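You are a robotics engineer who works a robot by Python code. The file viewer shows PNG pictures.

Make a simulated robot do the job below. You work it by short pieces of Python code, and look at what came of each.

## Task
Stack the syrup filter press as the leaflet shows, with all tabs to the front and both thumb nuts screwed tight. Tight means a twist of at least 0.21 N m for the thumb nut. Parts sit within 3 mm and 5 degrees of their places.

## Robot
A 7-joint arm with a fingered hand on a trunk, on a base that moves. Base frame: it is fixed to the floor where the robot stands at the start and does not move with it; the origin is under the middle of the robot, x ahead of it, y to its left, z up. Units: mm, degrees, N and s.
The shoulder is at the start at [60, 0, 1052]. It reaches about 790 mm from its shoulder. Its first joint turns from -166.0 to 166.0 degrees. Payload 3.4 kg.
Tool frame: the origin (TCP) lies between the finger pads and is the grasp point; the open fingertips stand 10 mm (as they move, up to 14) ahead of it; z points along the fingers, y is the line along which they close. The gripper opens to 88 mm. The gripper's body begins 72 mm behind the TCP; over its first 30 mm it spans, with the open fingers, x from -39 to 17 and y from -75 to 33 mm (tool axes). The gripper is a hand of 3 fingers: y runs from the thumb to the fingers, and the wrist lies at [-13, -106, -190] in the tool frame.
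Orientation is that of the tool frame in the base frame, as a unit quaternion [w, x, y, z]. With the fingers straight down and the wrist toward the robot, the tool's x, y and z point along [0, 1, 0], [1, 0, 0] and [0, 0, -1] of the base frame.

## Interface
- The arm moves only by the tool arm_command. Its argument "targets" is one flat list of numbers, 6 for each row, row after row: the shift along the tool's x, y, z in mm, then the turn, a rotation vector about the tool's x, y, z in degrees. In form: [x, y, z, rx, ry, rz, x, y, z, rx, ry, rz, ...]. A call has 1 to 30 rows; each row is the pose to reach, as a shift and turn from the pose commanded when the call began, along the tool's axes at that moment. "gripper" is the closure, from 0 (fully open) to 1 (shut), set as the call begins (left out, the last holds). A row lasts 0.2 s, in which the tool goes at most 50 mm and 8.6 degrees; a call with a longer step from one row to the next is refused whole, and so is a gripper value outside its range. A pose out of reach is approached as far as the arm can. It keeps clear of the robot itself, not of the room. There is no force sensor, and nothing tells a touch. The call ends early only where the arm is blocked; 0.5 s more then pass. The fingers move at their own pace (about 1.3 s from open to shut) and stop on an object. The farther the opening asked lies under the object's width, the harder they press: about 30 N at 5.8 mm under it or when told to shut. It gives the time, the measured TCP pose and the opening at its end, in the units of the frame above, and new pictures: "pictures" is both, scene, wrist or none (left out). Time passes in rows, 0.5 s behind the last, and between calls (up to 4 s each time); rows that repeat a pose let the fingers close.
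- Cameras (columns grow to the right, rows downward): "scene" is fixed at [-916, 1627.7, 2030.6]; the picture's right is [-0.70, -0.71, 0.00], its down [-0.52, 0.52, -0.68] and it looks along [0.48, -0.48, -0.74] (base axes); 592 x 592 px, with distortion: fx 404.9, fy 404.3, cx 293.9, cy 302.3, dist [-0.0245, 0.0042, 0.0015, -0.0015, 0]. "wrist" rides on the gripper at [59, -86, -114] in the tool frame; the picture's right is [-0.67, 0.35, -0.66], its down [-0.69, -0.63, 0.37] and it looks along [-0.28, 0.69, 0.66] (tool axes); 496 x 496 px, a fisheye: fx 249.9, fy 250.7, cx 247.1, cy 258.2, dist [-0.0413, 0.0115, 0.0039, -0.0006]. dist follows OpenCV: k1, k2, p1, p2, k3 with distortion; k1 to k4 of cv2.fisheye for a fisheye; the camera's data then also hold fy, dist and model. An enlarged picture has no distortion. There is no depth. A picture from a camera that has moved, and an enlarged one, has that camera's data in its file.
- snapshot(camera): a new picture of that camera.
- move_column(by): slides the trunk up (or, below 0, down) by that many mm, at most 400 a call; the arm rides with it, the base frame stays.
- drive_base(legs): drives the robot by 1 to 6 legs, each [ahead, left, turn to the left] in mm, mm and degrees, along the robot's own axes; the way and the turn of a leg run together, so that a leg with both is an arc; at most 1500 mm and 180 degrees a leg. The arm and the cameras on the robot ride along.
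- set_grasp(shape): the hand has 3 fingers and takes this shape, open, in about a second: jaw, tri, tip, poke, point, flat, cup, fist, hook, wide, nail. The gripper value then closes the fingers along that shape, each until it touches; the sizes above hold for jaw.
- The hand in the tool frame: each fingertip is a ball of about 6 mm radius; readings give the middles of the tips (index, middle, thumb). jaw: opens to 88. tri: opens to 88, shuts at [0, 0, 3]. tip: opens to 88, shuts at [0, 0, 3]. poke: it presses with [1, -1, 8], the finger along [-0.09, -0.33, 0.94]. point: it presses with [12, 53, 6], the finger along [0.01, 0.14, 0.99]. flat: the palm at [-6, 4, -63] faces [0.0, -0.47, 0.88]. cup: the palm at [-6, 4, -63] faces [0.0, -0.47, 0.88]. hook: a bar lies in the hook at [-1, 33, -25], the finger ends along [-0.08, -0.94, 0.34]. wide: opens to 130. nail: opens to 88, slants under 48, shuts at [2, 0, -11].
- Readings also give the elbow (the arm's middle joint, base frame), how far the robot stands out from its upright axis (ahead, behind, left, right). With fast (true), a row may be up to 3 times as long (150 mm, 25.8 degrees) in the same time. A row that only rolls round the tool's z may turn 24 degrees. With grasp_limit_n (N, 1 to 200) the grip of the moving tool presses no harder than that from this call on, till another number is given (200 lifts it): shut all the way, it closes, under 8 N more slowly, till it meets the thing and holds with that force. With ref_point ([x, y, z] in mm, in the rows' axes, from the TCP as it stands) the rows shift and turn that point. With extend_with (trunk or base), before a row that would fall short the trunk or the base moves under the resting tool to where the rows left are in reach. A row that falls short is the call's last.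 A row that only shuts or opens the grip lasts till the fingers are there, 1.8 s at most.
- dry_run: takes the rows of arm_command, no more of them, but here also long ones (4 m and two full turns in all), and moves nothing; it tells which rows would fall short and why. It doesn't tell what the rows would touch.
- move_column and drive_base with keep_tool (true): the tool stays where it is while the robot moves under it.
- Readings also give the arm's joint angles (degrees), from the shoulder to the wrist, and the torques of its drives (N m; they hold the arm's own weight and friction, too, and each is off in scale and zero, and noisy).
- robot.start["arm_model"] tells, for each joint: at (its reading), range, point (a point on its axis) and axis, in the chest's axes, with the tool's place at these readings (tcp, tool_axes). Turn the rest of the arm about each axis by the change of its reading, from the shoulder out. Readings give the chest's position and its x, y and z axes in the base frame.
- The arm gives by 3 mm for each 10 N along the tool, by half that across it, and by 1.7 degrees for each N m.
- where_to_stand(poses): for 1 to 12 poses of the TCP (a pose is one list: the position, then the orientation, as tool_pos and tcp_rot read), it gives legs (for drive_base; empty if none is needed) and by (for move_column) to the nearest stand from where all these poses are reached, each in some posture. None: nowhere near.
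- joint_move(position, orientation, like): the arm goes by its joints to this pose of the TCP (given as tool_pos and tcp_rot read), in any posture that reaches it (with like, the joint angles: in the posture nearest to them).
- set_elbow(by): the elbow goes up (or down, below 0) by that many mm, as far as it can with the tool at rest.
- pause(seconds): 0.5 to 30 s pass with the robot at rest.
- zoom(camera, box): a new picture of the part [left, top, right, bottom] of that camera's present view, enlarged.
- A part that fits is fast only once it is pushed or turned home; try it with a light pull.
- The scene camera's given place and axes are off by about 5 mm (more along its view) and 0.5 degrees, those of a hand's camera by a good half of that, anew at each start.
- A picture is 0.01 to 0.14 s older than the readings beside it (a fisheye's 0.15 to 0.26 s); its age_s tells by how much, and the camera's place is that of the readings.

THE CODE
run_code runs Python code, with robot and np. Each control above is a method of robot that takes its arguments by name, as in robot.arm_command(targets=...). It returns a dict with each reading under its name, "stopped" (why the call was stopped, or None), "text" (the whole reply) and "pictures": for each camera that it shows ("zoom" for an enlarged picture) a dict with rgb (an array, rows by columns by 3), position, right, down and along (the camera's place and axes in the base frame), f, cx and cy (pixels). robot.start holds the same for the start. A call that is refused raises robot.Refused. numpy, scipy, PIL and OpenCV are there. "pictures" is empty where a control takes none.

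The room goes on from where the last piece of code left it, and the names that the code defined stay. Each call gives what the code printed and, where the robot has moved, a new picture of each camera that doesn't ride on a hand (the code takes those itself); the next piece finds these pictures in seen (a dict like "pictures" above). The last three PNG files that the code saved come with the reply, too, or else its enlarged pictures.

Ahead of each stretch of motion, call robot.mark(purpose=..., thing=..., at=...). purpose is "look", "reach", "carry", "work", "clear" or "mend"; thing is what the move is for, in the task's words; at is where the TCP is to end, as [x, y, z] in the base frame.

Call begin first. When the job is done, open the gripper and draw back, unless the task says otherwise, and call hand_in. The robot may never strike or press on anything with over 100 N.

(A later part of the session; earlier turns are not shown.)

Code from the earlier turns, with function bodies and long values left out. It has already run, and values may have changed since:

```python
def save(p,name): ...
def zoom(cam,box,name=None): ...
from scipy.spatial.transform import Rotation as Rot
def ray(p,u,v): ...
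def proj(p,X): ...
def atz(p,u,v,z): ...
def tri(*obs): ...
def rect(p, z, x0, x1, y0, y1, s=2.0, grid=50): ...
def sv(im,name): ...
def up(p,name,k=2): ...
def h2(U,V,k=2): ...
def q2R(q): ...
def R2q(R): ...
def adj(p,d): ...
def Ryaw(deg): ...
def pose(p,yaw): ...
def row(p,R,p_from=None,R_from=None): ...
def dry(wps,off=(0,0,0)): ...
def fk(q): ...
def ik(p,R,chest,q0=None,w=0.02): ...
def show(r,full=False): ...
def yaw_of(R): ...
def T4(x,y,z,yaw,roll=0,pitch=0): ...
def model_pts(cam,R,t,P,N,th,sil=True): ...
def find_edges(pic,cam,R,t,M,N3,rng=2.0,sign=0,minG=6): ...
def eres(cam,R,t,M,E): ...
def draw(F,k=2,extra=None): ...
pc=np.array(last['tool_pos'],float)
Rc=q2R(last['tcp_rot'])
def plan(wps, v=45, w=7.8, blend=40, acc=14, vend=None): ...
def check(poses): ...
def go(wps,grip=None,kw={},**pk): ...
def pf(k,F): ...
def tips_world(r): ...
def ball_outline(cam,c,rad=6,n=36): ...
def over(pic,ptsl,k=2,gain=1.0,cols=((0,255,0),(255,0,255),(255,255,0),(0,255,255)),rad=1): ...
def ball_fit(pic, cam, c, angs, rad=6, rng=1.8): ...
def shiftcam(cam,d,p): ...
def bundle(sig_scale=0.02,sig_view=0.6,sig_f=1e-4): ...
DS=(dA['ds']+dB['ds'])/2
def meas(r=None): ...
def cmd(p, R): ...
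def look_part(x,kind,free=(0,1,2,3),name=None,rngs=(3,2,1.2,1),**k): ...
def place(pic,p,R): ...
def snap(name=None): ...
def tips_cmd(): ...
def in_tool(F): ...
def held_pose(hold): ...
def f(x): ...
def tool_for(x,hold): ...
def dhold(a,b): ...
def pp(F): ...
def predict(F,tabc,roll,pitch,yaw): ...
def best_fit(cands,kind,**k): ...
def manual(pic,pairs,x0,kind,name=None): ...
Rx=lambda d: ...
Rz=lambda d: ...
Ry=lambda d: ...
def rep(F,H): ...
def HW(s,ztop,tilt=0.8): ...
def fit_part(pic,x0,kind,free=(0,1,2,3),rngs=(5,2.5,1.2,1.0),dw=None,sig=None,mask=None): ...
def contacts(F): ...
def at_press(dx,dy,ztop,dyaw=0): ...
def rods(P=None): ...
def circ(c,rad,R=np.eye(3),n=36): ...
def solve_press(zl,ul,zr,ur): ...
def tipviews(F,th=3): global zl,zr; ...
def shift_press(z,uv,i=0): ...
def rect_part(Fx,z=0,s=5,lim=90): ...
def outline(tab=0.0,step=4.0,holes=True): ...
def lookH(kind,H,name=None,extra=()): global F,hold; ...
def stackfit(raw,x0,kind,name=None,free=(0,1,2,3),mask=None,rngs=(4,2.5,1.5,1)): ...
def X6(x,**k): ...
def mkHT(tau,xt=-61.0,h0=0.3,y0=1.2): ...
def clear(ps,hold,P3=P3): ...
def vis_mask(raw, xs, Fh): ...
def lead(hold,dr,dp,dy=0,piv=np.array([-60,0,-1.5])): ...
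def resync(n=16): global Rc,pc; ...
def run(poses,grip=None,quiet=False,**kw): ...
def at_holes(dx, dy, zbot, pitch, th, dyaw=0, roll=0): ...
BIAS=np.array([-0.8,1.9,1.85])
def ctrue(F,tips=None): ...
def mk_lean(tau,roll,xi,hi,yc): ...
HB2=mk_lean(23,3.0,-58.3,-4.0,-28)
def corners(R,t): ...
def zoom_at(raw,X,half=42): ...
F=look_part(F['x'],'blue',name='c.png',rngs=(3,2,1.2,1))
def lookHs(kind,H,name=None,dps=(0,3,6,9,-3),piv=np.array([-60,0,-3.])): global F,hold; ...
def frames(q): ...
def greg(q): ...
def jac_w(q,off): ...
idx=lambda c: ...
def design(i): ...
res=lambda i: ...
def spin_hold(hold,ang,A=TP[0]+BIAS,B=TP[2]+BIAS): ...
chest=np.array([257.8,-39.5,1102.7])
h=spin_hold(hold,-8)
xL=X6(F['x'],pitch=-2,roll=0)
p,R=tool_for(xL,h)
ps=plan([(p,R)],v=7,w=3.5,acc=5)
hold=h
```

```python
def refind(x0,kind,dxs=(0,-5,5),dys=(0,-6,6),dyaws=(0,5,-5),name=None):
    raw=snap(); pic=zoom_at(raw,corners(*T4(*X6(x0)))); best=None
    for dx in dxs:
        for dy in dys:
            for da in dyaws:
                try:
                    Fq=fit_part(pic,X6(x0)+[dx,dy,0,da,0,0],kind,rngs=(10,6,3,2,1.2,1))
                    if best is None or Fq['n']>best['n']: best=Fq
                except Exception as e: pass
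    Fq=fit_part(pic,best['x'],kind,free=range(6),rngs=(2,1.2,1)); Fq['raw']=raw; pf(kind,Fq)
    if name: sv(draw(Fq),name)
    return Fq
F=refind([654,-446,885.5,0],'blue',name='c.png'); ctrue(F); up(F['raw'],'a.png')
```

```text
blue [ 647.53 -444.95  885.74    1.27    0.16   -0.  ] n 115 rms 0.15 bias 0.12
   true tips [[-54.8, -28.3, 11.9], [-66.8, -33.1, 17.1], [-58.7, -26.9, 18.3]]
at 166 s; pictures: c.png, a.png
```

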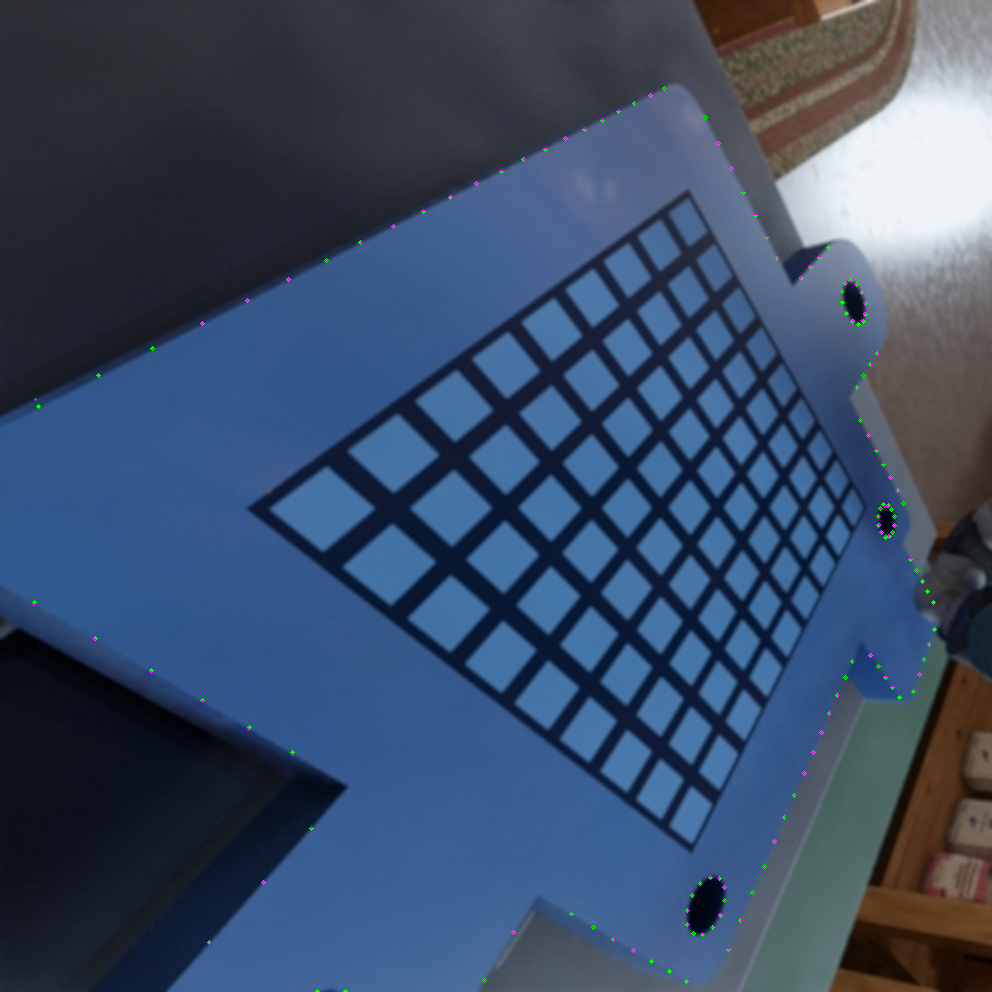

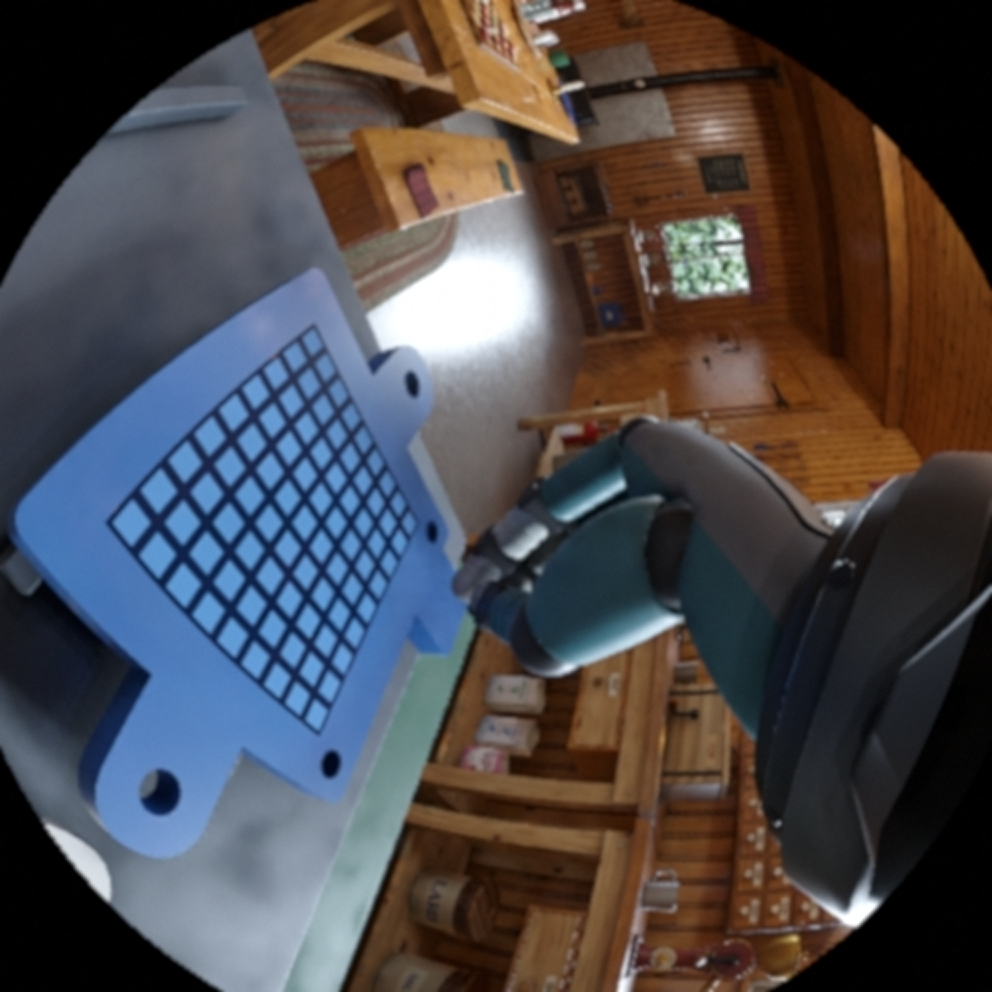

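```python
xB=X6(F['x'][:4])
robot.mark(purpose='mend',thing='blue plate',at=[float(v) for v in pc])
r=robot.set_grasp(shape='tip'); last=r; show(r,True); raw=snap('c.png')
```

```text
t 167.1 pos [592.8, -471.7, 901.3] yaw -92.02 z-axis [-0.4584, -0.0664, -0.8862] grip 82.0 stop None
   tips [[1.2, 47.6, 2.6], [-7.8, -4.1, -36.5], [1.0, -47.7, 2.1]] q [-3.1, 83.8, -77.2, 83.3, 37.9, 46.8, 27.3] tq [-0.27, -8.99, -4.34, -0.24, -0.31, -0.27, -0.02]
clock: 167.1
tool_pos: [592.8, -471.7, 901.3]
tcp_rot: [0.041, 0.971, -0.028, -0.235]
grip_width: 82.0
shape: tip
fingertips: [[1.2, 47.6, 2.6], [-7.8, -4.1, -36.5], [1.0, -47.7, 2.1]]
joint angles: [-3.1, 83.8, -77.2, 83.3, 37.9, 46.8, 27.3]
joint torques: [-0.27, -8.99, -4.34, -0.24, -0.31, -0.27, -0.02]
elbow: [577.6, -58.9, 1123.8]
trunk travel left (down, up): [-576.0, 14.0]
robot x, y, heading: [258.8, -38.7, -0.0]
stands out: [474.0, 267.0, 257.0, 487.0]
chest position: [258.9, -40.1, 1104.0]
chest axes: [[1.0, -0.0014, 0.0], [0.0014, 1.0, -0.0001], [0.0, 0.0001, 1.0]]
at 167 s; pictures: scene, c.png
```

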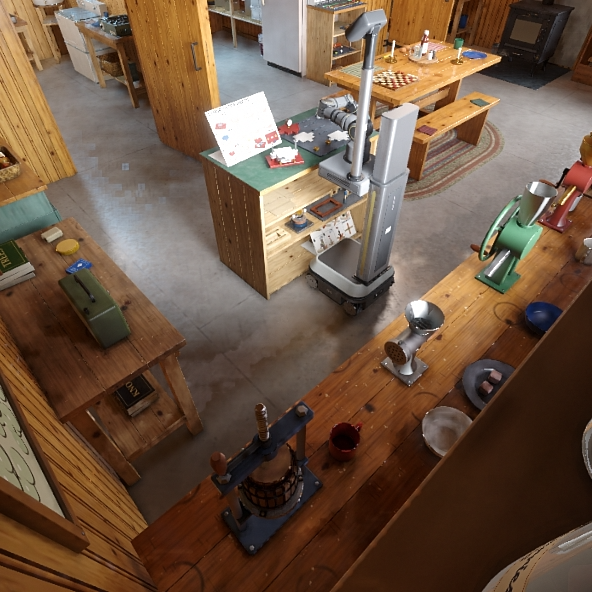

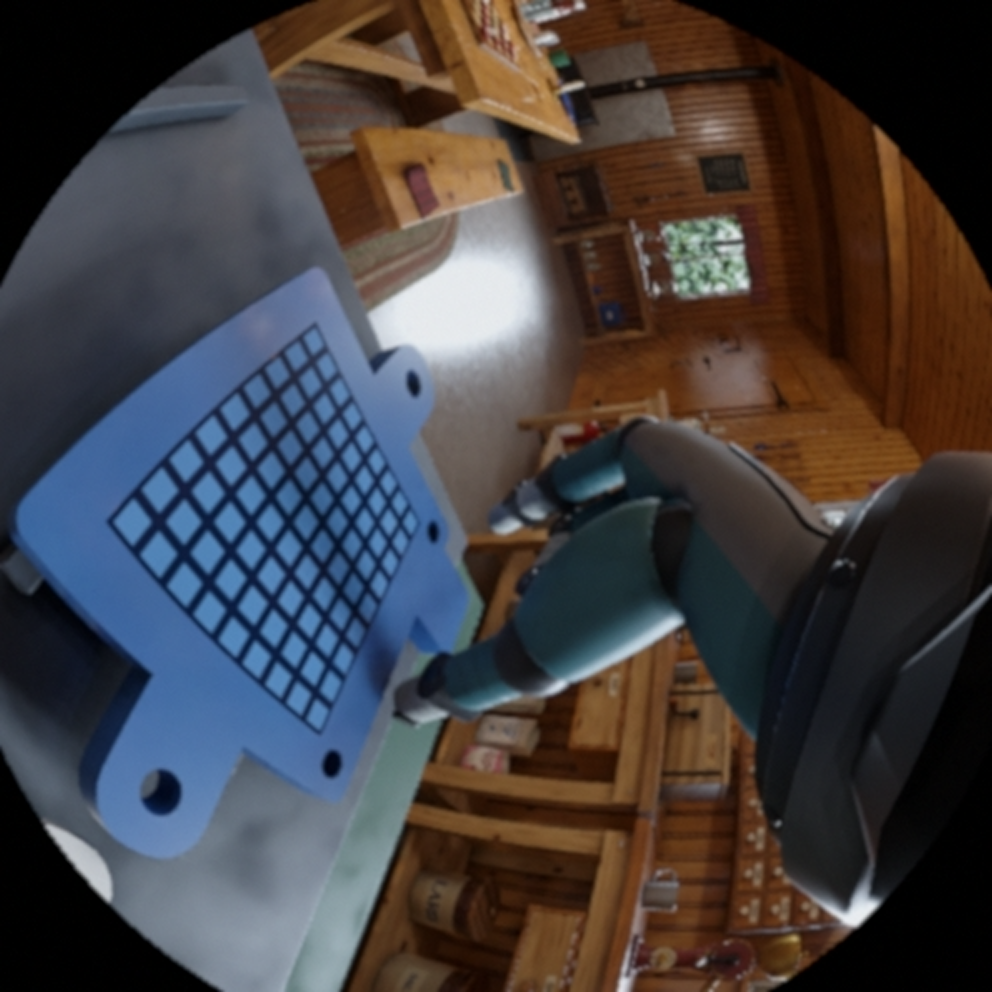

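```python
sc=adj(seen['scene'],DS); uv=proj(sc,pc+Rc@np.array([0,0,-30.]))[0]; print(uv)
b=[int(uv[0]-14),int(uv[1]-14),int(uv[0]+14),int(uv[1]+14)]; zs=zoom('scene',b); za=adj(zs,DS)
T=np.array(last['fingertips']); sv(over(zs,[proj(za,pc+(Rc@T.T).T)],gain=1.3,rad=4),'a.png')
z=zoom_at(raw,np.array([pc+Rc@np.array([-8,10,-30.])]),half=50); sv(over(z,[ball_outline(z,pc+Rc@t) for t in T],gain=1.8),'b.png')
```

```text
[364.84 121.19]
at 167 s; pictures: a.png, b.png
```

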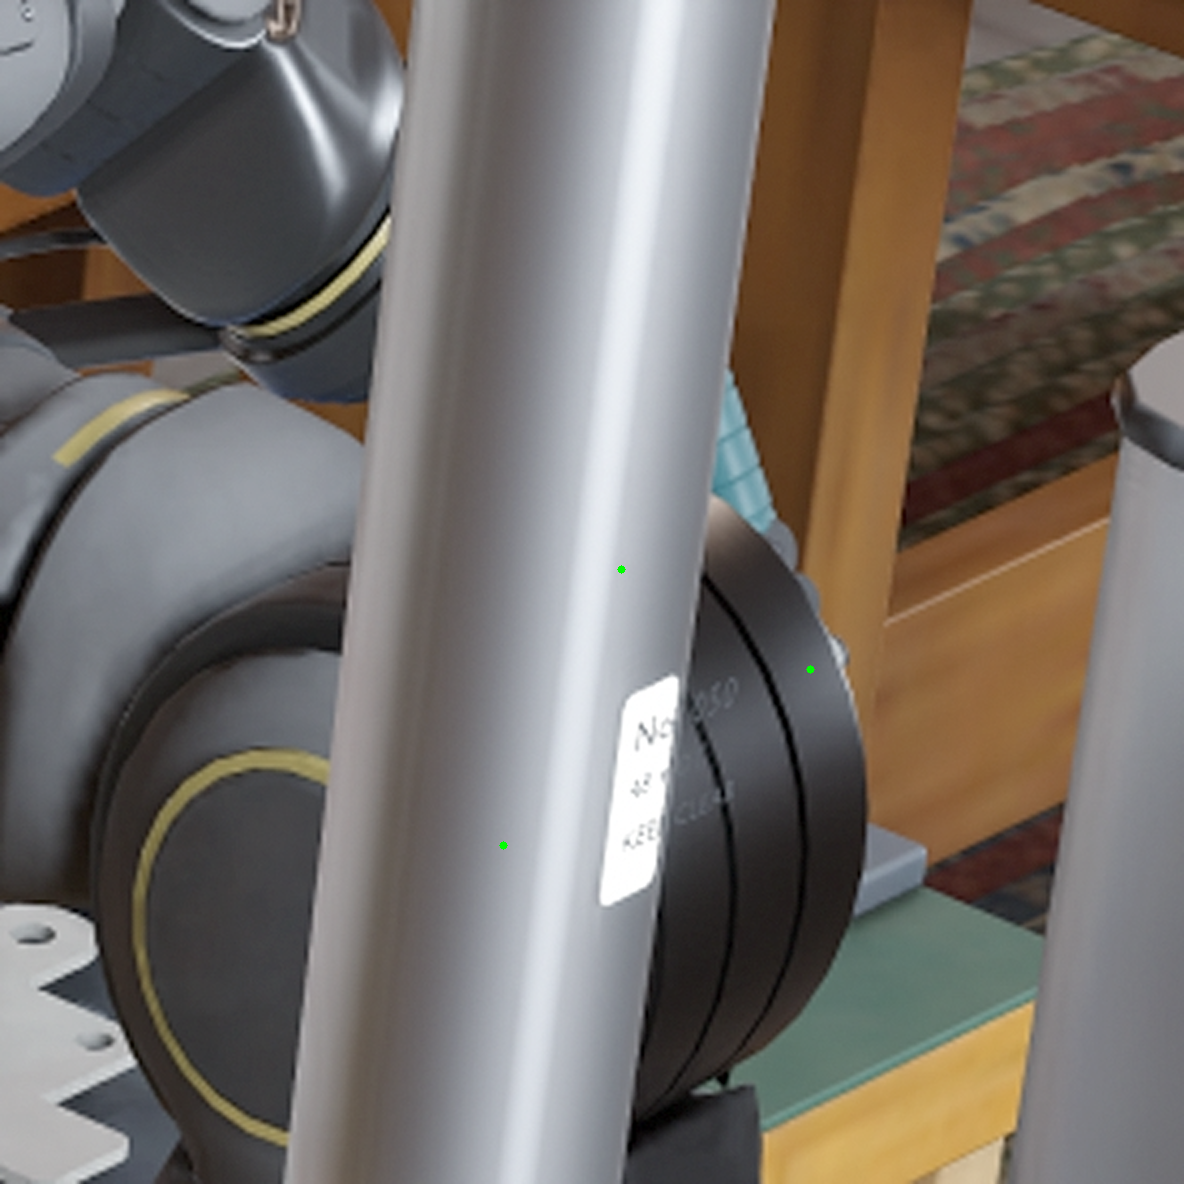

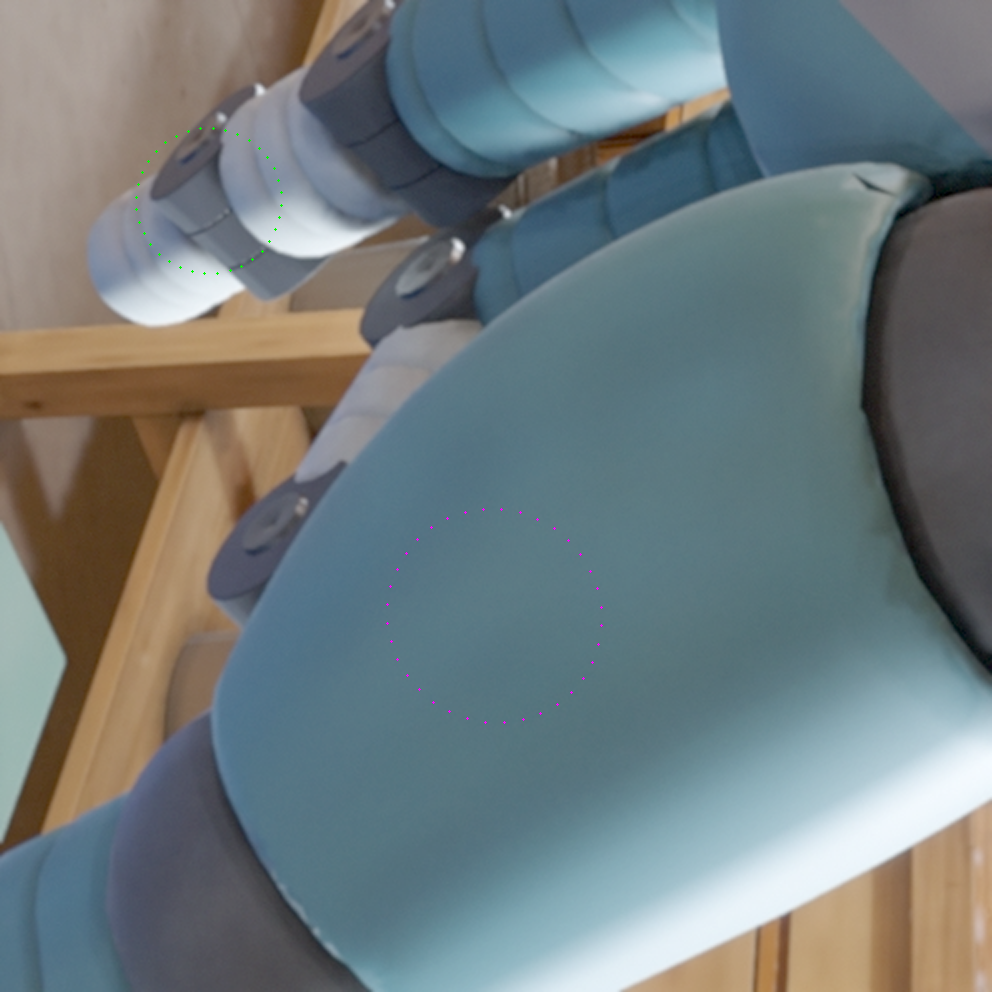

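```python
def on_plane_x(z,U,V,x):
    o,d=ray(z,*h2(U,V)); o=Rc.T@(o-pc); d=Rc.T@d; return o+d*(x-o[0])/d[0]
for nm,uv in dict(PIP=(428,268),DIP=(272,522),DIPedge=(208,580),DIPe2=(222,600)).items():
    print(nm,[on_plane_x(z,*uv,x).round(1).tolist() for x in (-1,-3)])
for nm,uv in dict(iPIP=(362,32),iDIP=(197,152)).items():
    print(nm,[on_plane_x(z,*uv,x).round(1).tolist() for x in (7,9,11)])
```

```text
PIP [[-1.0, 24.3, -27.7], [-3.0, 28.1, -24.7]]
DIP [[-1.0, 2.9, -21.9], [-3.0, 6.0, -18.7]]
DIPedge [[-1.0, -0.4, -17.6], [-3.0, 2.5, -14.3]]
DIPe2 [[-1.0, -3.0, -20.1], [-3.0, -0.1, -16.8]]
iPIP [[7.0, 48.0, -19.8], [9.0, 42.8, -23.5], [11.0, 37.5, -27.3]]
iDIP [[7.0, 43.6, -3.5], [9.0, 38.5, -7.9], [11.0, 33.4, -12.3]]
at 167 s; pictures: none, as the robot has not moved
```

```python
PRESS=np.array([683.4,159.3,980.8,-27.75])
def lean_R(yaw,lean,roll=0):   # hand over a tab; lean>0: wrist toward the part's +x
    return Rz(yaw)@(np.diag([1.,-1,-1])@Ry(-lean)@Rx(roll)).T
print(lean_R(0,15)[:,2],lean_R(0,0)[:,0])
def hinge_at(g,c,hx=-62.5,hz=-6.,y=-28.):
    g=np.radians(g); ex=np.array([np.cos(g),0,-np.sin(g)]); ez=np.array([np.sin(g),0,np.cos(g)])
    a=np.array([3.3+0.7*np.sin(g)**4,y,-0.3-0.7*np.sin(g)**4])-(c-hx)*ex+(10+hz)*ez
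    return PRESS[:3]+Rz(PRESS[3])@a
q0=np.array([-42,40,0,75,-10,100,160.])
for ln in (-25,-15,-5,5,15):
    out=[]
    for g,dx in ((90,15),(90,0),(60,0),(30,0),(0,0)):
        R=lean_R(PRESS[3],ln); p=hinge_at(g,8)+Rz(PRESS[3])@[dx,0,0]-R@[0.5,0,3]
        q,e=ik(p,R,chest,q0); out.append('q4 %3.0f q6 %3.0f q7 %3.0f e%.1f'%(q[3],q[5],q[6],e))
    print(ln,' | '.join(out))
```

```text
[-0.26  0.   -0.97] [1. 0. 0.]
-25 q4  85 q6  91 q7 137 e0.0 | q4  87 q6  91 q7 137 e0.0 | q4  91 q6  93 q7 139 e0.0 | q4  94 q6  93 q7 141 e0.0 | q4  97 q6  91 q7 141 e0.0
-15 q4  80 q6  95 q7 136 e0.0 | q4  82 q6  96 q7 137 e0.0 | q4  87 q6  96 q7 139 e0.0 | q4  91 q6  95 q7 140 e0.0 | q4  94 q6  92 q7 140 e0.0
-5 q4  74 q6 101 q7 136 e0.0 | q4  76 q6 101 q7 136 e0.0 | q4  82 q6 100 q7 139 e0.0 | q4  88 q6  98 q7 140 e0.0 | q4  91 q6  94 q7 140 e0.0
5 q4  67 q6 108 q7 133 e0.0 | q4  70 q6 107 q7 135 e0.0 | q4  77 q6 105 q7 138 e0.0 | q4  84 q6 101 q7 140 e0.0 | q4  87 q6  97 q7 139 e0.0
15 q4  60 q6 115 q7 131 e1.6 | q4  63 q6 114 q7 132 e0.1 | q4  72 q6 111 q7 136 e0.0 | q4  79 q6 106 q7 139 e0.0 | q4  83 q6 101 q7 139 e0.0
at 167 s; pictures: none, as the robot has not moved
```

```python
HA=np.array([0.8,0.0,2.7])
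def mk_hinge(lean,hp=np.array([-62.5,-28,-6.3])):
    R=np.diag([1.,-1,-1])@Ry(-lean); return (HA+BIAS-R@hp,R)
HB3=mk_hinge(-5)
pT,RT=tool_for(xB,HB3); print(pT,RT[:,2])
ps=plan([(pT+[0,0,20],RT)],v=20,w=8,acc=10); assert check(ps)
robot.mark(purpose='reach',thing='blue plate',at=[float(v) for v in pT])
run(ps+[ps[-1]],grip=1-39/88)
F=look_part(xB,'blue',name='c.png',rngs=(8,5,3,2,1.2,1)); pf('B',F); rep(F,HB3); ctrue(F)
```

```text
[ 585.23 -472.44  883.97] [ 0.09  0.   -1.  ]
t 168.9 pos [586.6, -473.5, 903.2] yaw -88.51 z-axis [0.0859, 0.0031, -0.9963] grip 38.3 stop None
   tips [[-0.1, 25.2, 4.0], [-7.2, -2.7, -40.2], [-0.3, -26.5, 2.9]] q [11.0, 48.4, -53.8, 104.9, 60.9, 16.5, -7.9] tq [0.01, -8.21, -2.67, -4.01, -0.07, -0.39, 0.0]
   meas-cmd [ 1.37 -1.06 -0.77] [0.05 0.07 0.22] rows 7
B [ 647.83 -444.33  886.57    1.36    0.      0.  ] n 119 rms 0.17 bias 0.12
   in tool [ 61.45 -26.71  22.84] rot vs wanted (roll,pitch,yaw) [-0.   -0.    0.08]
   true tips [[-63.7, -53.7, 11.5], [-74.6, -25.8, 54.9], [-63.9, -2.0, 12.6]]
at 169 s; pictures: scene, c.png
```

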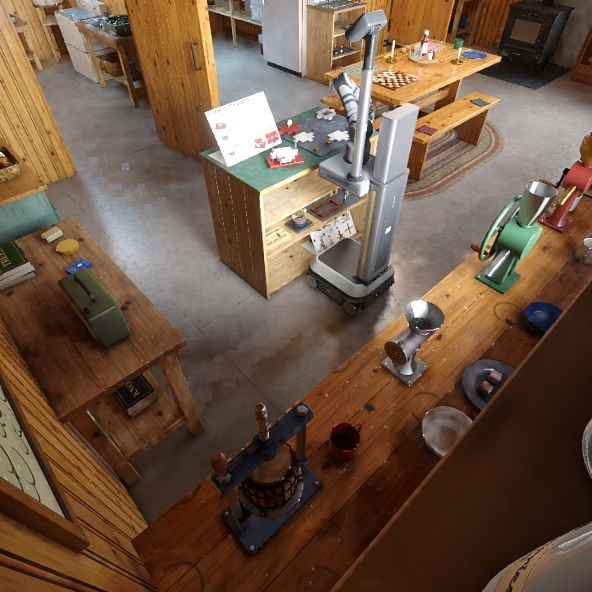

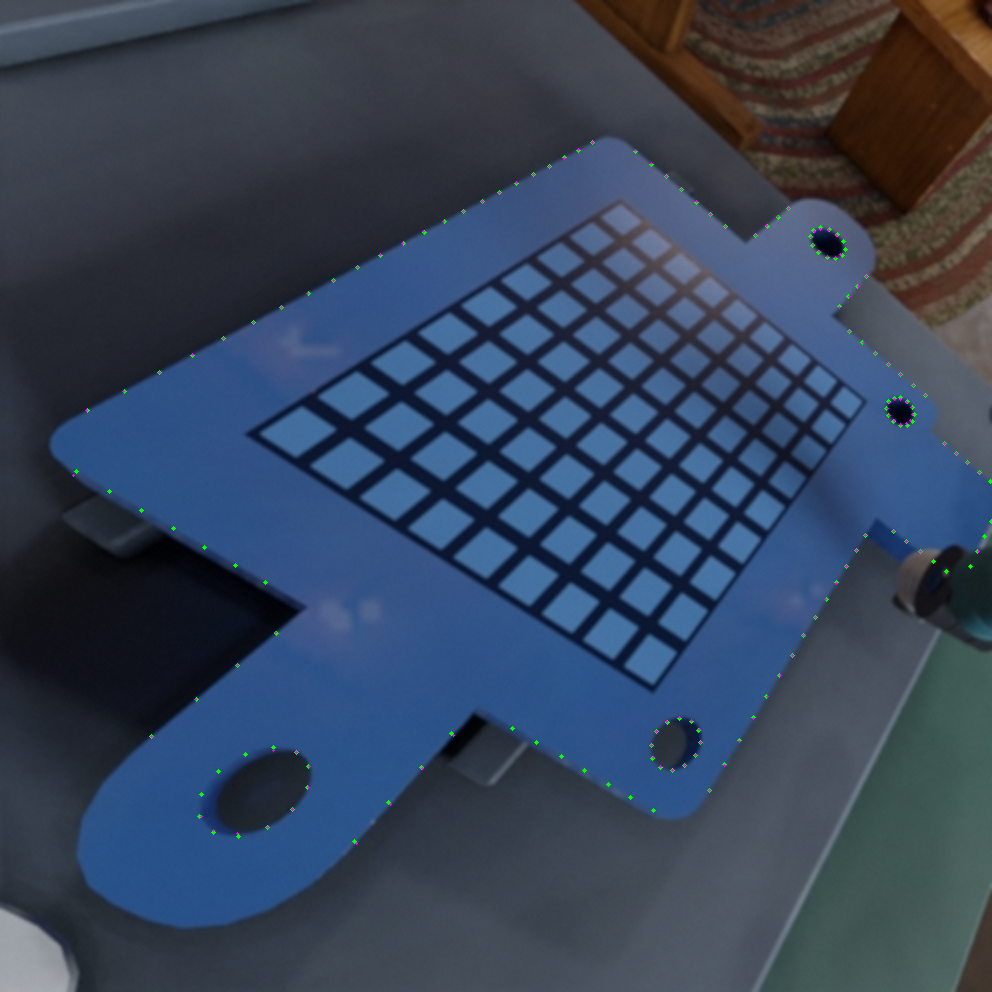

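```python
HA=np.array([0.0,-0.4,3.2]); HB3=mk_hinge(-5,np.array([-62.5,-28,-6.0]))
pT,RT=tool_for(F['x'],HB3); pT=pT+[0,0,-0.6]
ps=plan([(pT,RT)],v=11,acc=8); run(ps+[ps[-1]])
F=look_part(F['x'],'blue',name='c.png'); pf('B',F); rep(F,HB3); ctrue(F)
```

```text
t 169.9 pos [587.7, -472.1, 886.3] yaw -88.51 z-axis [0.0859, 0.0031, -0.9963] grip 38.3 stop None
   tips [[-0.1, 25.2, 4.0], [-7.2, -2.7, -40.2], [-0.3, -26.5, 2.9]] q [13.6, 49.2, -49.7, 104.8, 62.8, 13.5, -9.8] tq [0.22, -7.93, -2.32, -3.54, -0.01, -0.53, -0.04]
   meas-cmd [1.37 0.2  1.23] [0.05 0.07 0.14] rows 4
B [ 647.87 -445.37  883.59    1.43    0.      0.  ] n 117 rms 0.16 bias 0.12
   in tool [ 61.8  -25.47   6.89] rot vs wanted (roll,pitch,yaw) [-0.   -0.    0.08]
   true tips [[-62.6, -52.5, -4.4], [-73.5, -24.6, 39.0], [-62.8, -0.8, -3.3]]
at 170 s; pictures: scene, c.png
```

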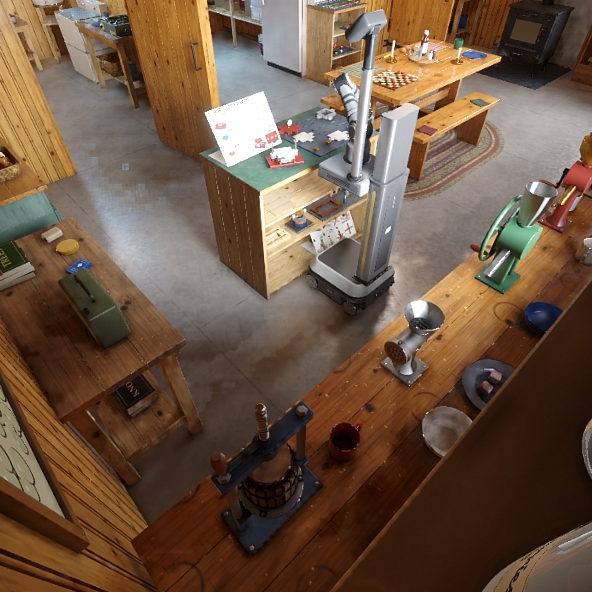

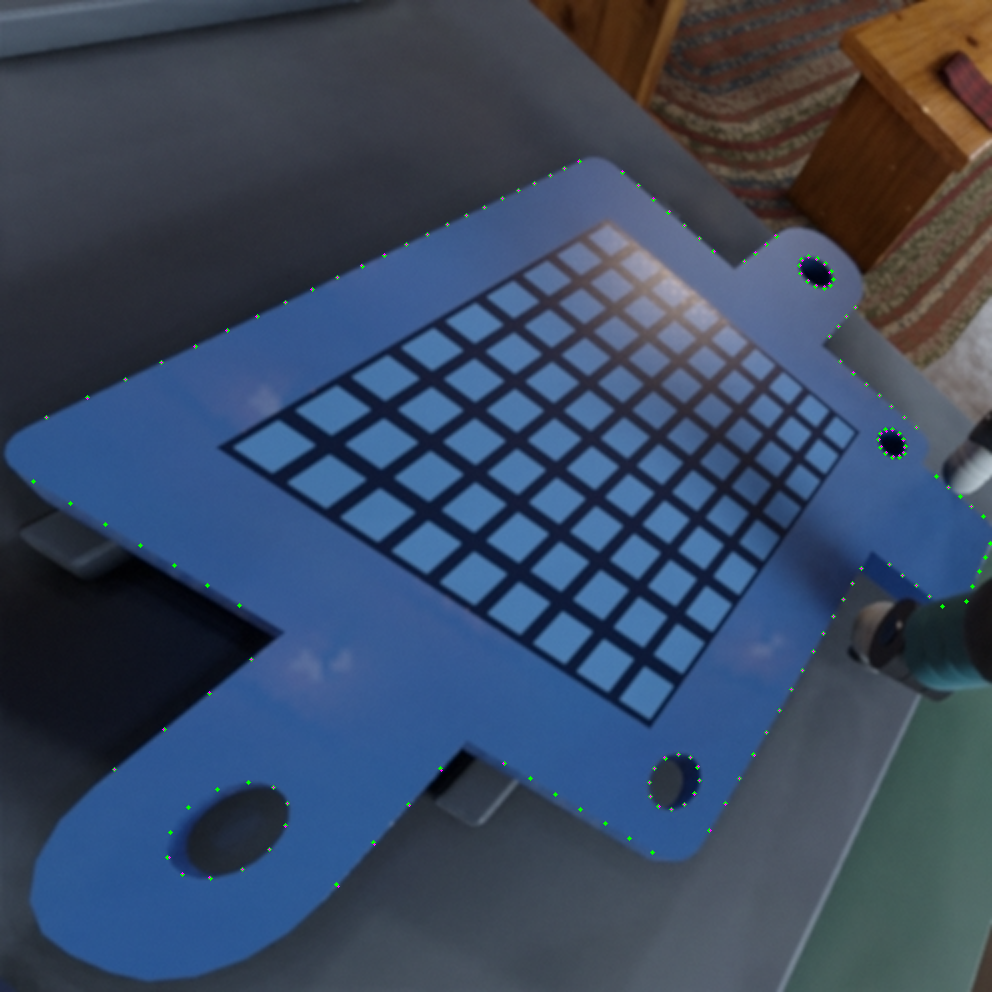

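```python
zr_=F['x'][2]-10
for uv in ((24,532),(80,562),(432,792),(474,812)): print('rail',atz(F['pic'],*h2(*uv),zr_))
pT,RT=tool_for(F['x'],HB3); print(pT-pc)
run([(pT,Rc)],quiet=True)
run([(pT,Rc)]*3,grip=1.0,grasp_limit_n=16)
hold=in_tool(F); lookHs('blue',HB3,'c.png',dps=(0,))
```

```text
rail [ 690.42 -390.54  873.59]
rail [ 683.9  -390.91  873.59]
rail [ 632.16 -389.78  873.59]
rail [ 625.83 -390.32  873.59]
[ 0.08 -1.11 -2.38]
t 172.1 pos [587.2, -473.8, 882.9] yaw -88.51 z-axis [0.0859, 0.0031, -0.9963] grip 21.7 stop None
   tips [[0.0, 16.2, 3.5], [-6.5, -2.5, -45.3], [0.2, -18.3, 2.0]] q [14.4, 49.5, -49.0, 104.4, 63.1, 13.2, -10.2] tq [-0.58, -8.04, -2.76, -3.78, -0.07, -0.48, 0.0]
   meas-cmd [ 0.79 -0.39  0.21] [0.05 0.07 0.14] rows 3
blue [ 647.89 -444.93  885.75    1.17   -0.08   -0.09] n 114 rms 0.16 bias 0.12
   in tool [ 62.17 -27.01   2.37] rot vs wanted (roll,pitch,yaw) [-0.08 -0.09 -0.18]
   true tips [[-62.3, -45.3, -8.4], [-73.1, -26.7, 39.7], [-62.4, -10.8, -6.9]]
at 172 s; pictures: scene, c.png
```

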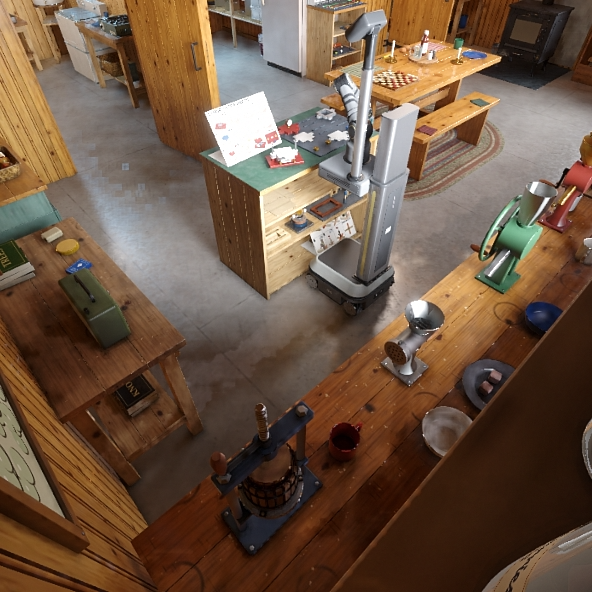

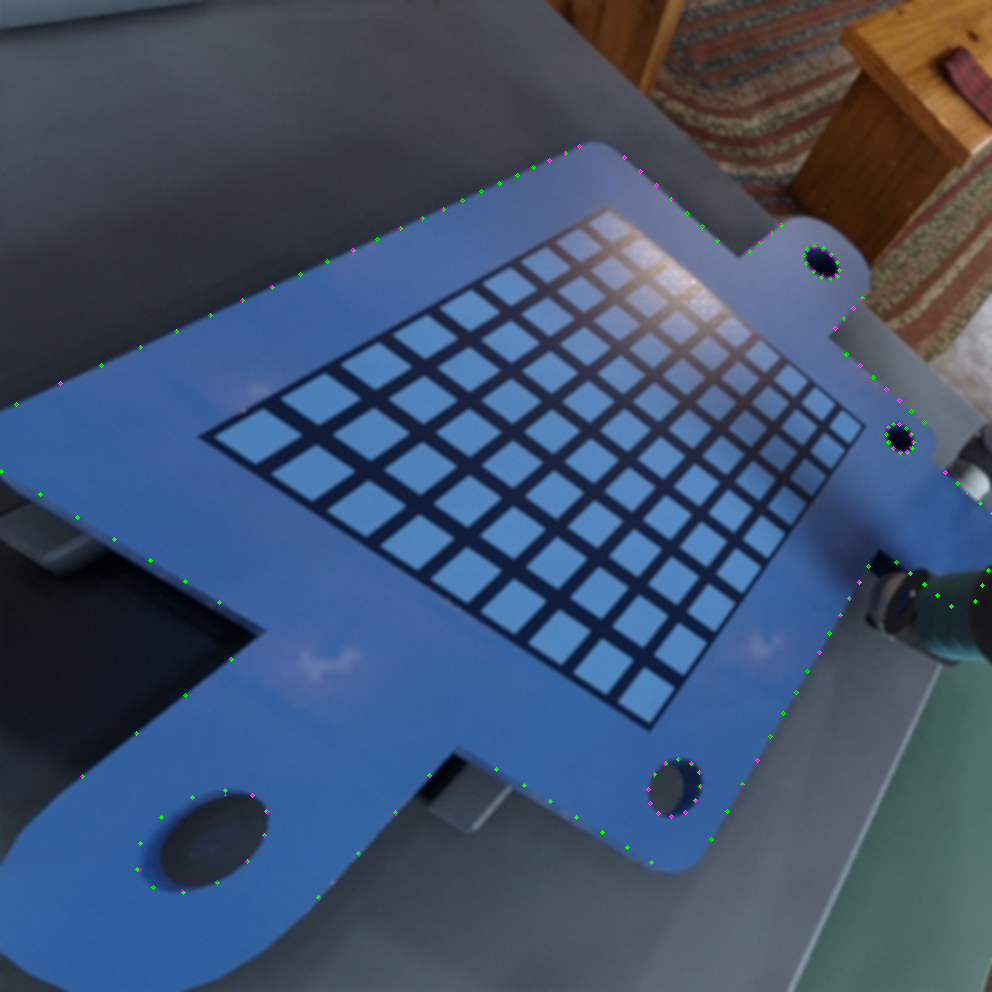

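```python
hp=hold[1].T@(HA+BIAS-hold[0]); print('hinge in part',hp)
xB=X6(F['x'][:4]); RB,tB=T4(*xB); piv=np.array([42.,hp[1],-10]); p0=pc.copy(); R0=Rc.copy()
def arc(g): return p0+RB@(Ry(g)@(hp-piv)-(hp-piv))
def hinge_hold(hold0,dg): 
    A=HA+BIAS; Q_=Rot.from_rotvec(np.radians(dg)*hold0[1][:,1]).as_matrix(); return (A+Q_@(hold0[0]-A),Q_@hold0[1])
hold0=hold
ps=[(arc(g),R0) for g in (2,7,15,24,32,38,40,40)]; assert check(ps)
robot.mark(purpose='carry',thing='blue plate',at=[float(v) for v in ps[-1][0]])
run(ps); hold=hinge_hold(hold0,40)
def lookG(name=None,dgs=(0,3,-3)):
    global F,hold
    F=best_fit([np.array(held_pose(hinge_hold(hold,d))) for d in dgs],'blue'); pf('blue',F); ctrue(F); hold=in_tool(F)
    if name: sv(draw(F),name)
lookG('c.png')
```

```text
hinge in part [-62.42 -28.7   -8.1 ]
t 173.9 pos [610.8, -473.3, 947.9] yaw -88.62 z-axis [0.0819, 0.005, -0.9966] grip 21.5 stop None
   tips [[0.0, 16.2, 3.5], [-6.8, -2.3, -49.7], [0.2, -18.3, 2.0]] q [3.7, 50.3, -63.6, 100.2, 53.8, 26.2, 3.2] tq [-0.39, -8.07, -3.73, -4.68, -0.07, -0.71, 0.04]
   meas-cmd [-1.26 -0.41 -1.47] [0.17 0.3  0.03] rows 8
blue [ 665.74 -444.9   913.26    0.93   -0.41   36.57] n 119 rms 0.16 bias 0.12
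   true tips [[-61.9, -45.2, -8.0], [-102.4, -27.0, 27.3], [-63.0, -10.7, -6.7]]
at 174 s; pictures: scene, c.png
```

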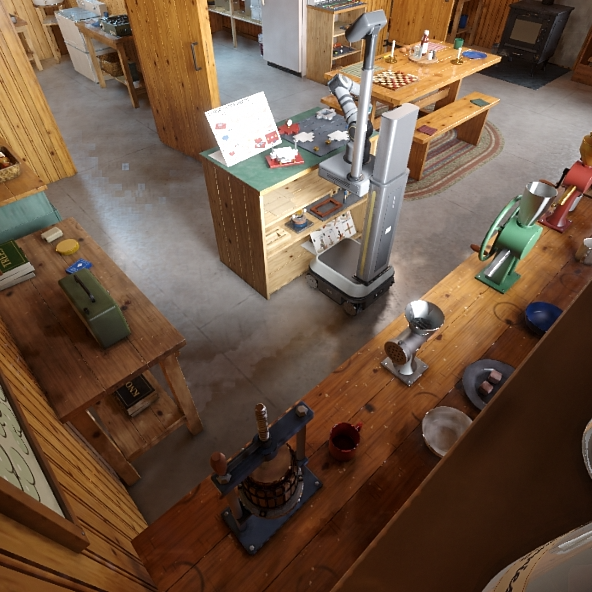

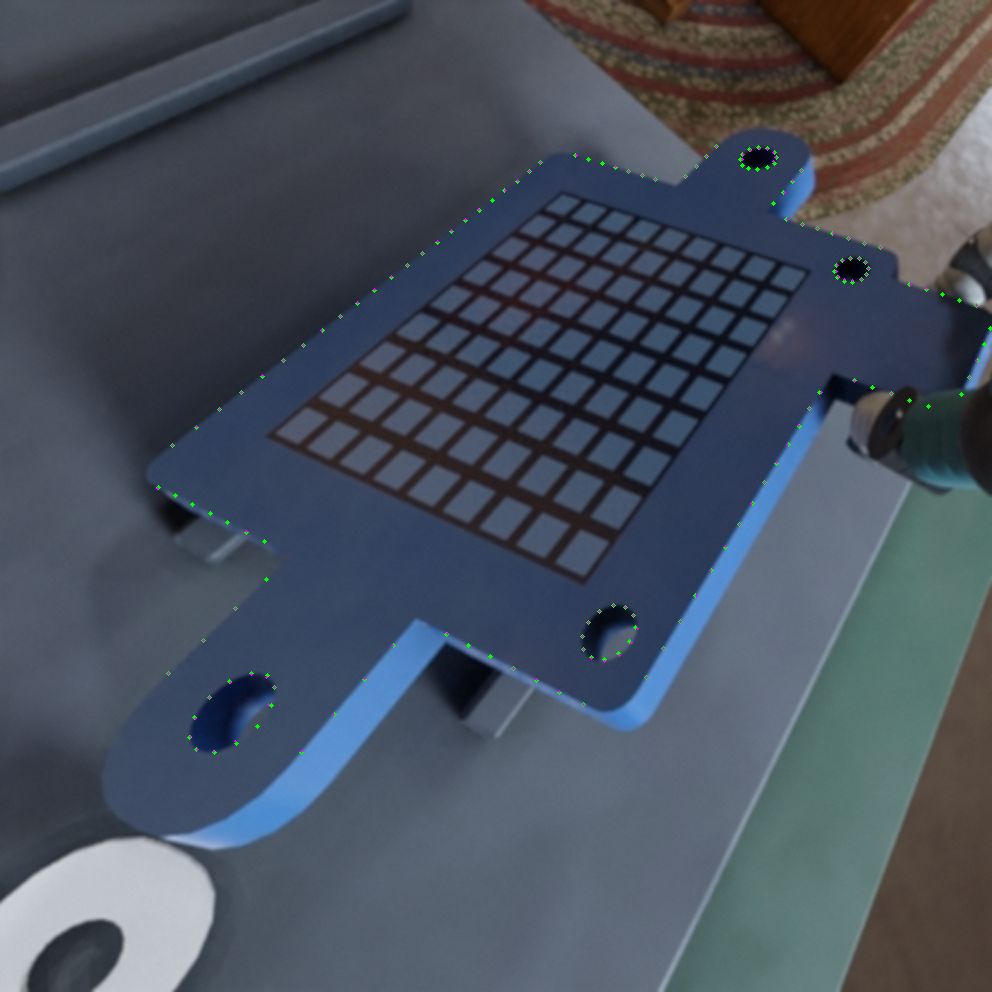

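```python
def xf_pic(p,R,t):
    q=dict(p); q['position']=R.T@(np.array(p['position'])-t)
    for k in ('right','down','along'): q[k]=R.T@np.array(p[k])
    return q
def look_local(cands,kind,name=None,raw=None,rngs=(8,5,3,2,1.2,1)):
    raw=snap() if raw is None else raw; pic=zoom_at(raw,np.vstack([corners(R,t) for R,t in cands])); best=None
    for R,t in cands:
        try: Fq=fit_part(xf_pic(pic,R,t),[0]*6,kind,free=range(6),rngs=rngs)
        except Exception as e: continue
        if best is None or Fq['n']-100*Fq['rms']>best[0]['n']-100*best[0]['rms']: best=(Fq,R,t)
    Fq,R,t=best; R2,t2=T4(*Fq['x']); 
    if name: sv(draw(Fq),name)
    return R@R2,t+R@t2,Fq,raw
def lookG(name=None,dgs=(0,3,-3,7,-7)):
    global hold,RBl,tBl,rawB,FB
    c=[]
    for d in dgs: h=hinge_hold(hold,d); c.append((Rc@h[1],pc+Rc@h[0]))
    RBl,tBl,FB,rawB=look_local(c,'blue',name); hold=(Rc.T@(tBl-pc),Rc.T@RBl)
    ey=RBl[:,1]; yaw=np.degrees(np.arctan2(-ey[0],ey[1])); ex=Rz(yaw).T@RBl[:,0]
    print('blue n',FB['n'],'rms %.2f'%FB['rms'],'centre',tBl,'yaw %.2f'%yaw,'left-up %.2f'%np.degrees(np.arcsin(ey[2])),'pitch %.1f'%np.degrees(np.arctan2(-ex[2],ex[0])))
    print('   true tips',((np.array(last['fingertips'])[[0,2]]-(hold[0]-BIAS))@hold[1]).round(1).tolist())
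pend=arc(80)+[2,0,28]
ps=plan([(arc(50),R0),(arc(60),R0),(arc(70),R0),(arc(79),R0),(pend,R0,9)],v=15,acc=7,blend=6); print(len(ps)); assert check(ps)
robot.mark(purpose='carry',thing='blue plate',at=[float(v) for v in pend])
run(ps+[ps[-1]]); hold=hinge_hold(hold0,87)
lookG('c.png',dgs=(0,4,-4,-9,-15,-22))
```

```text
9
t 176.1 pos [675.8, -471.2, 1013.1] yaw -88.62 z-axis [0.0859, 0.003, -0.9963] grip 20.9 stop None
   tips [[0.0, 16.2, 3.5], [-6.8, -2.3, -49.7], [-0.3, -18.4, 2.7]] q [0.5, 55.2, -71.7, 84.0, 46.1, 41.8, 18.7] tq [-0.2, -9.64, -4.13, -4.72, -0.1, -0.71, 0.06]
   meas-cmd [-0.75  0.41  1.15] [0.05 0.07 0.02] rows 10
blue n 116 rms 0.17 centre [ 698.59 -445.55  947.82] yaw 3.26 left-up -2.30 pitch 73.9
   true tips [[-61.5, -45.2, -7.7], [-63.4, -10.6, -6.3]]
at 176 s; pictures: scene, c.png
```

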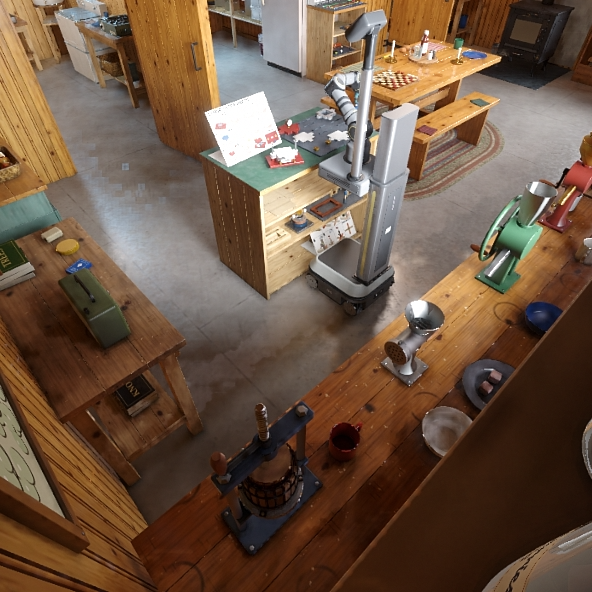

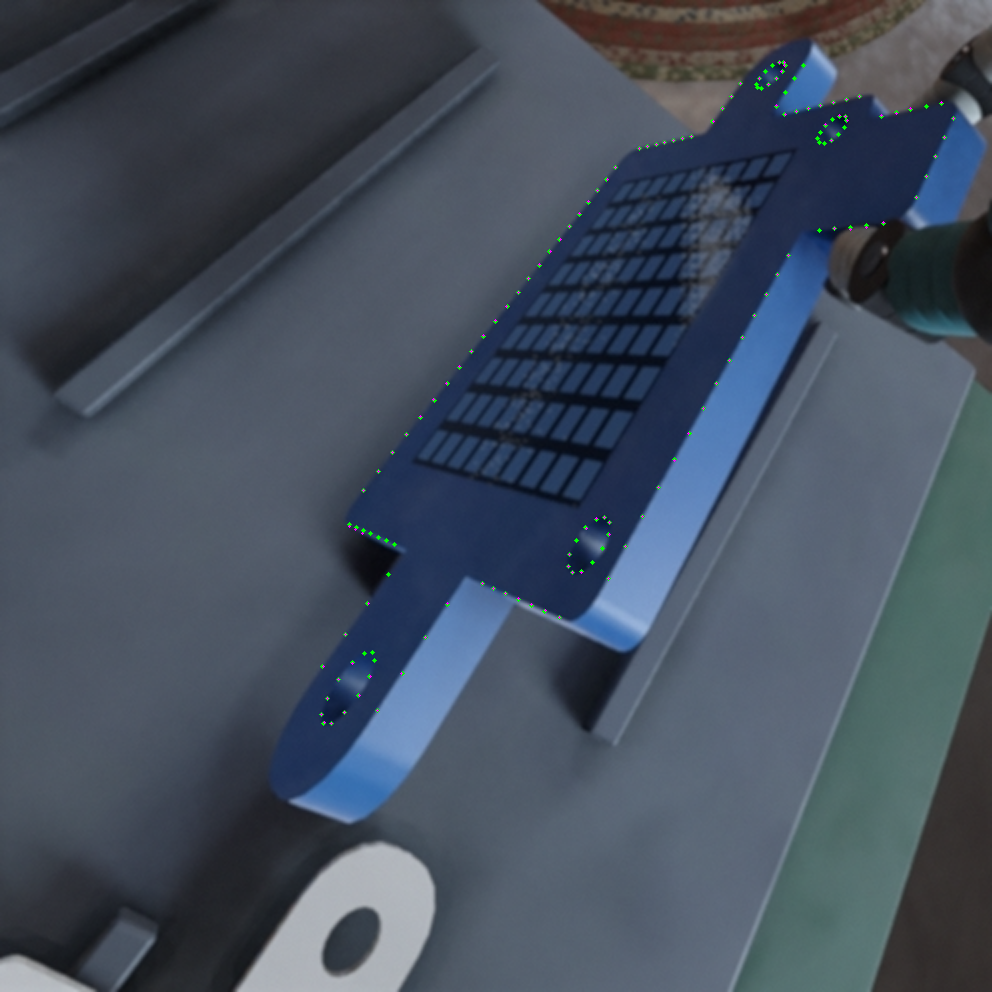

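```python
hold1=hold
Qr=hold1[1]@hold0[1].T; rv=Rot.from_matrix(Qr).as_rotvec(); G1=np.degrees(np.linalg.norm(rv)); AXH=rv/np.linalg.norm(rv); print('axis',AXH,G1)
def hold_at(g,ref=None,gref=None):
    ref=hold1 if ref is None else ref; gref=G1 if gref is None else gref
    A=HA+BIAS; Q_=Rot.from_rotvec(np.radians(g-gref)*AXH).as_matrix(); return (A+Q_@(ref[0]-A),Q_@ref[1])
print('back to 0:',dhold(hold0,hold_at(0)))
def plate_at(g,c,dx=0,dy=0,dz=0):
    s=np.sin(np.radians(g))**4; E=PRESS[:3]+Rz(PRESS[3])@np.array([3.3+0.7*s+dx,dy,-0.3-0.7*s+dz])
    R=Rz(PRESS[3])@Ry(g); return R,E-R@np.array([c,0,-10])
def tool_Rt(R,t,h): Rt=R@h[1].T; return t-Rt@h[0],Rt
Pb,_=outline(-28,holes=False); PB3=np.r_[np.c_[Pb[:,:2],-10+0*Pb[:,0]],np.array([[x,y,-10] for x in range(-48,50,4) for y in range(-48,50,4)])]
pe,Re=tool_Rt(*plate_at(74,8,dx=13,dz=0),hold); print(pe,Re[:,2])
pm,Rm=tool_Rt(*plate_at(74,8,dx=55,dy=-130,dz=6),hold)
ps=plan([(pc+[12,60,30],Rc),(pm,Re),(pe,Re,18)],v=36,acc=7,blend=[30,70]); print(len(ps),'clear',clear(ps,hold,PB3)); assert check(ps) and clear(ps,hold,PB3)>8
robot.mark(purpose='carry',thing='blue plate',at=[float(v) for v in pe])
run(ps+[ps[-1]]*2)
lookG('c.png',dgs=(0,4,8,12,16))
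zoom('scene',[266,118,312,164],'a.png');
```

```text
axis [-0.04 -1.   -0.01] 73.99533677926907
back to 0: (array([-0.24,  0.1 ,  1.2 ]), array([ 0., -0.,  0.]))
[ 671.51  134.68 1053.48] [ 0.09 -0.01 -1.  ]
23 clear 14.275861088083825
t 182.0 pos [672.8, 134.5, 1052.9] yaw -119.73 z-axis [0.0935, -0.0063, -0.9956] grip 21.1 stop None
   tips [[3.9, 17.0, 3.2], [-6.9, -1.9, -49.7], [0.5, -18.4, 2.3]] q [-81.4, 65.9, -89.9, 78.5, 33.4, 107.7, 116.6] tq [-0.07, -8.86, -4.01, -1.77, -0.51, 0.15, -0.06]
   meas-cmd [ 1.29 -0.18 -0.58] [ 0.04 -0.04 -0.07] rows 25
blue n 45 rms 0.24 centre [705.33 151.43 991.52] yaw -24.61 left-up 2.16 pitch 76.1
   true tips [[-61.8, -46.1, -7.3], [-62.5, -10.5, -7.4]]
at 182 s; pictures: scene, c.png, a.png
```

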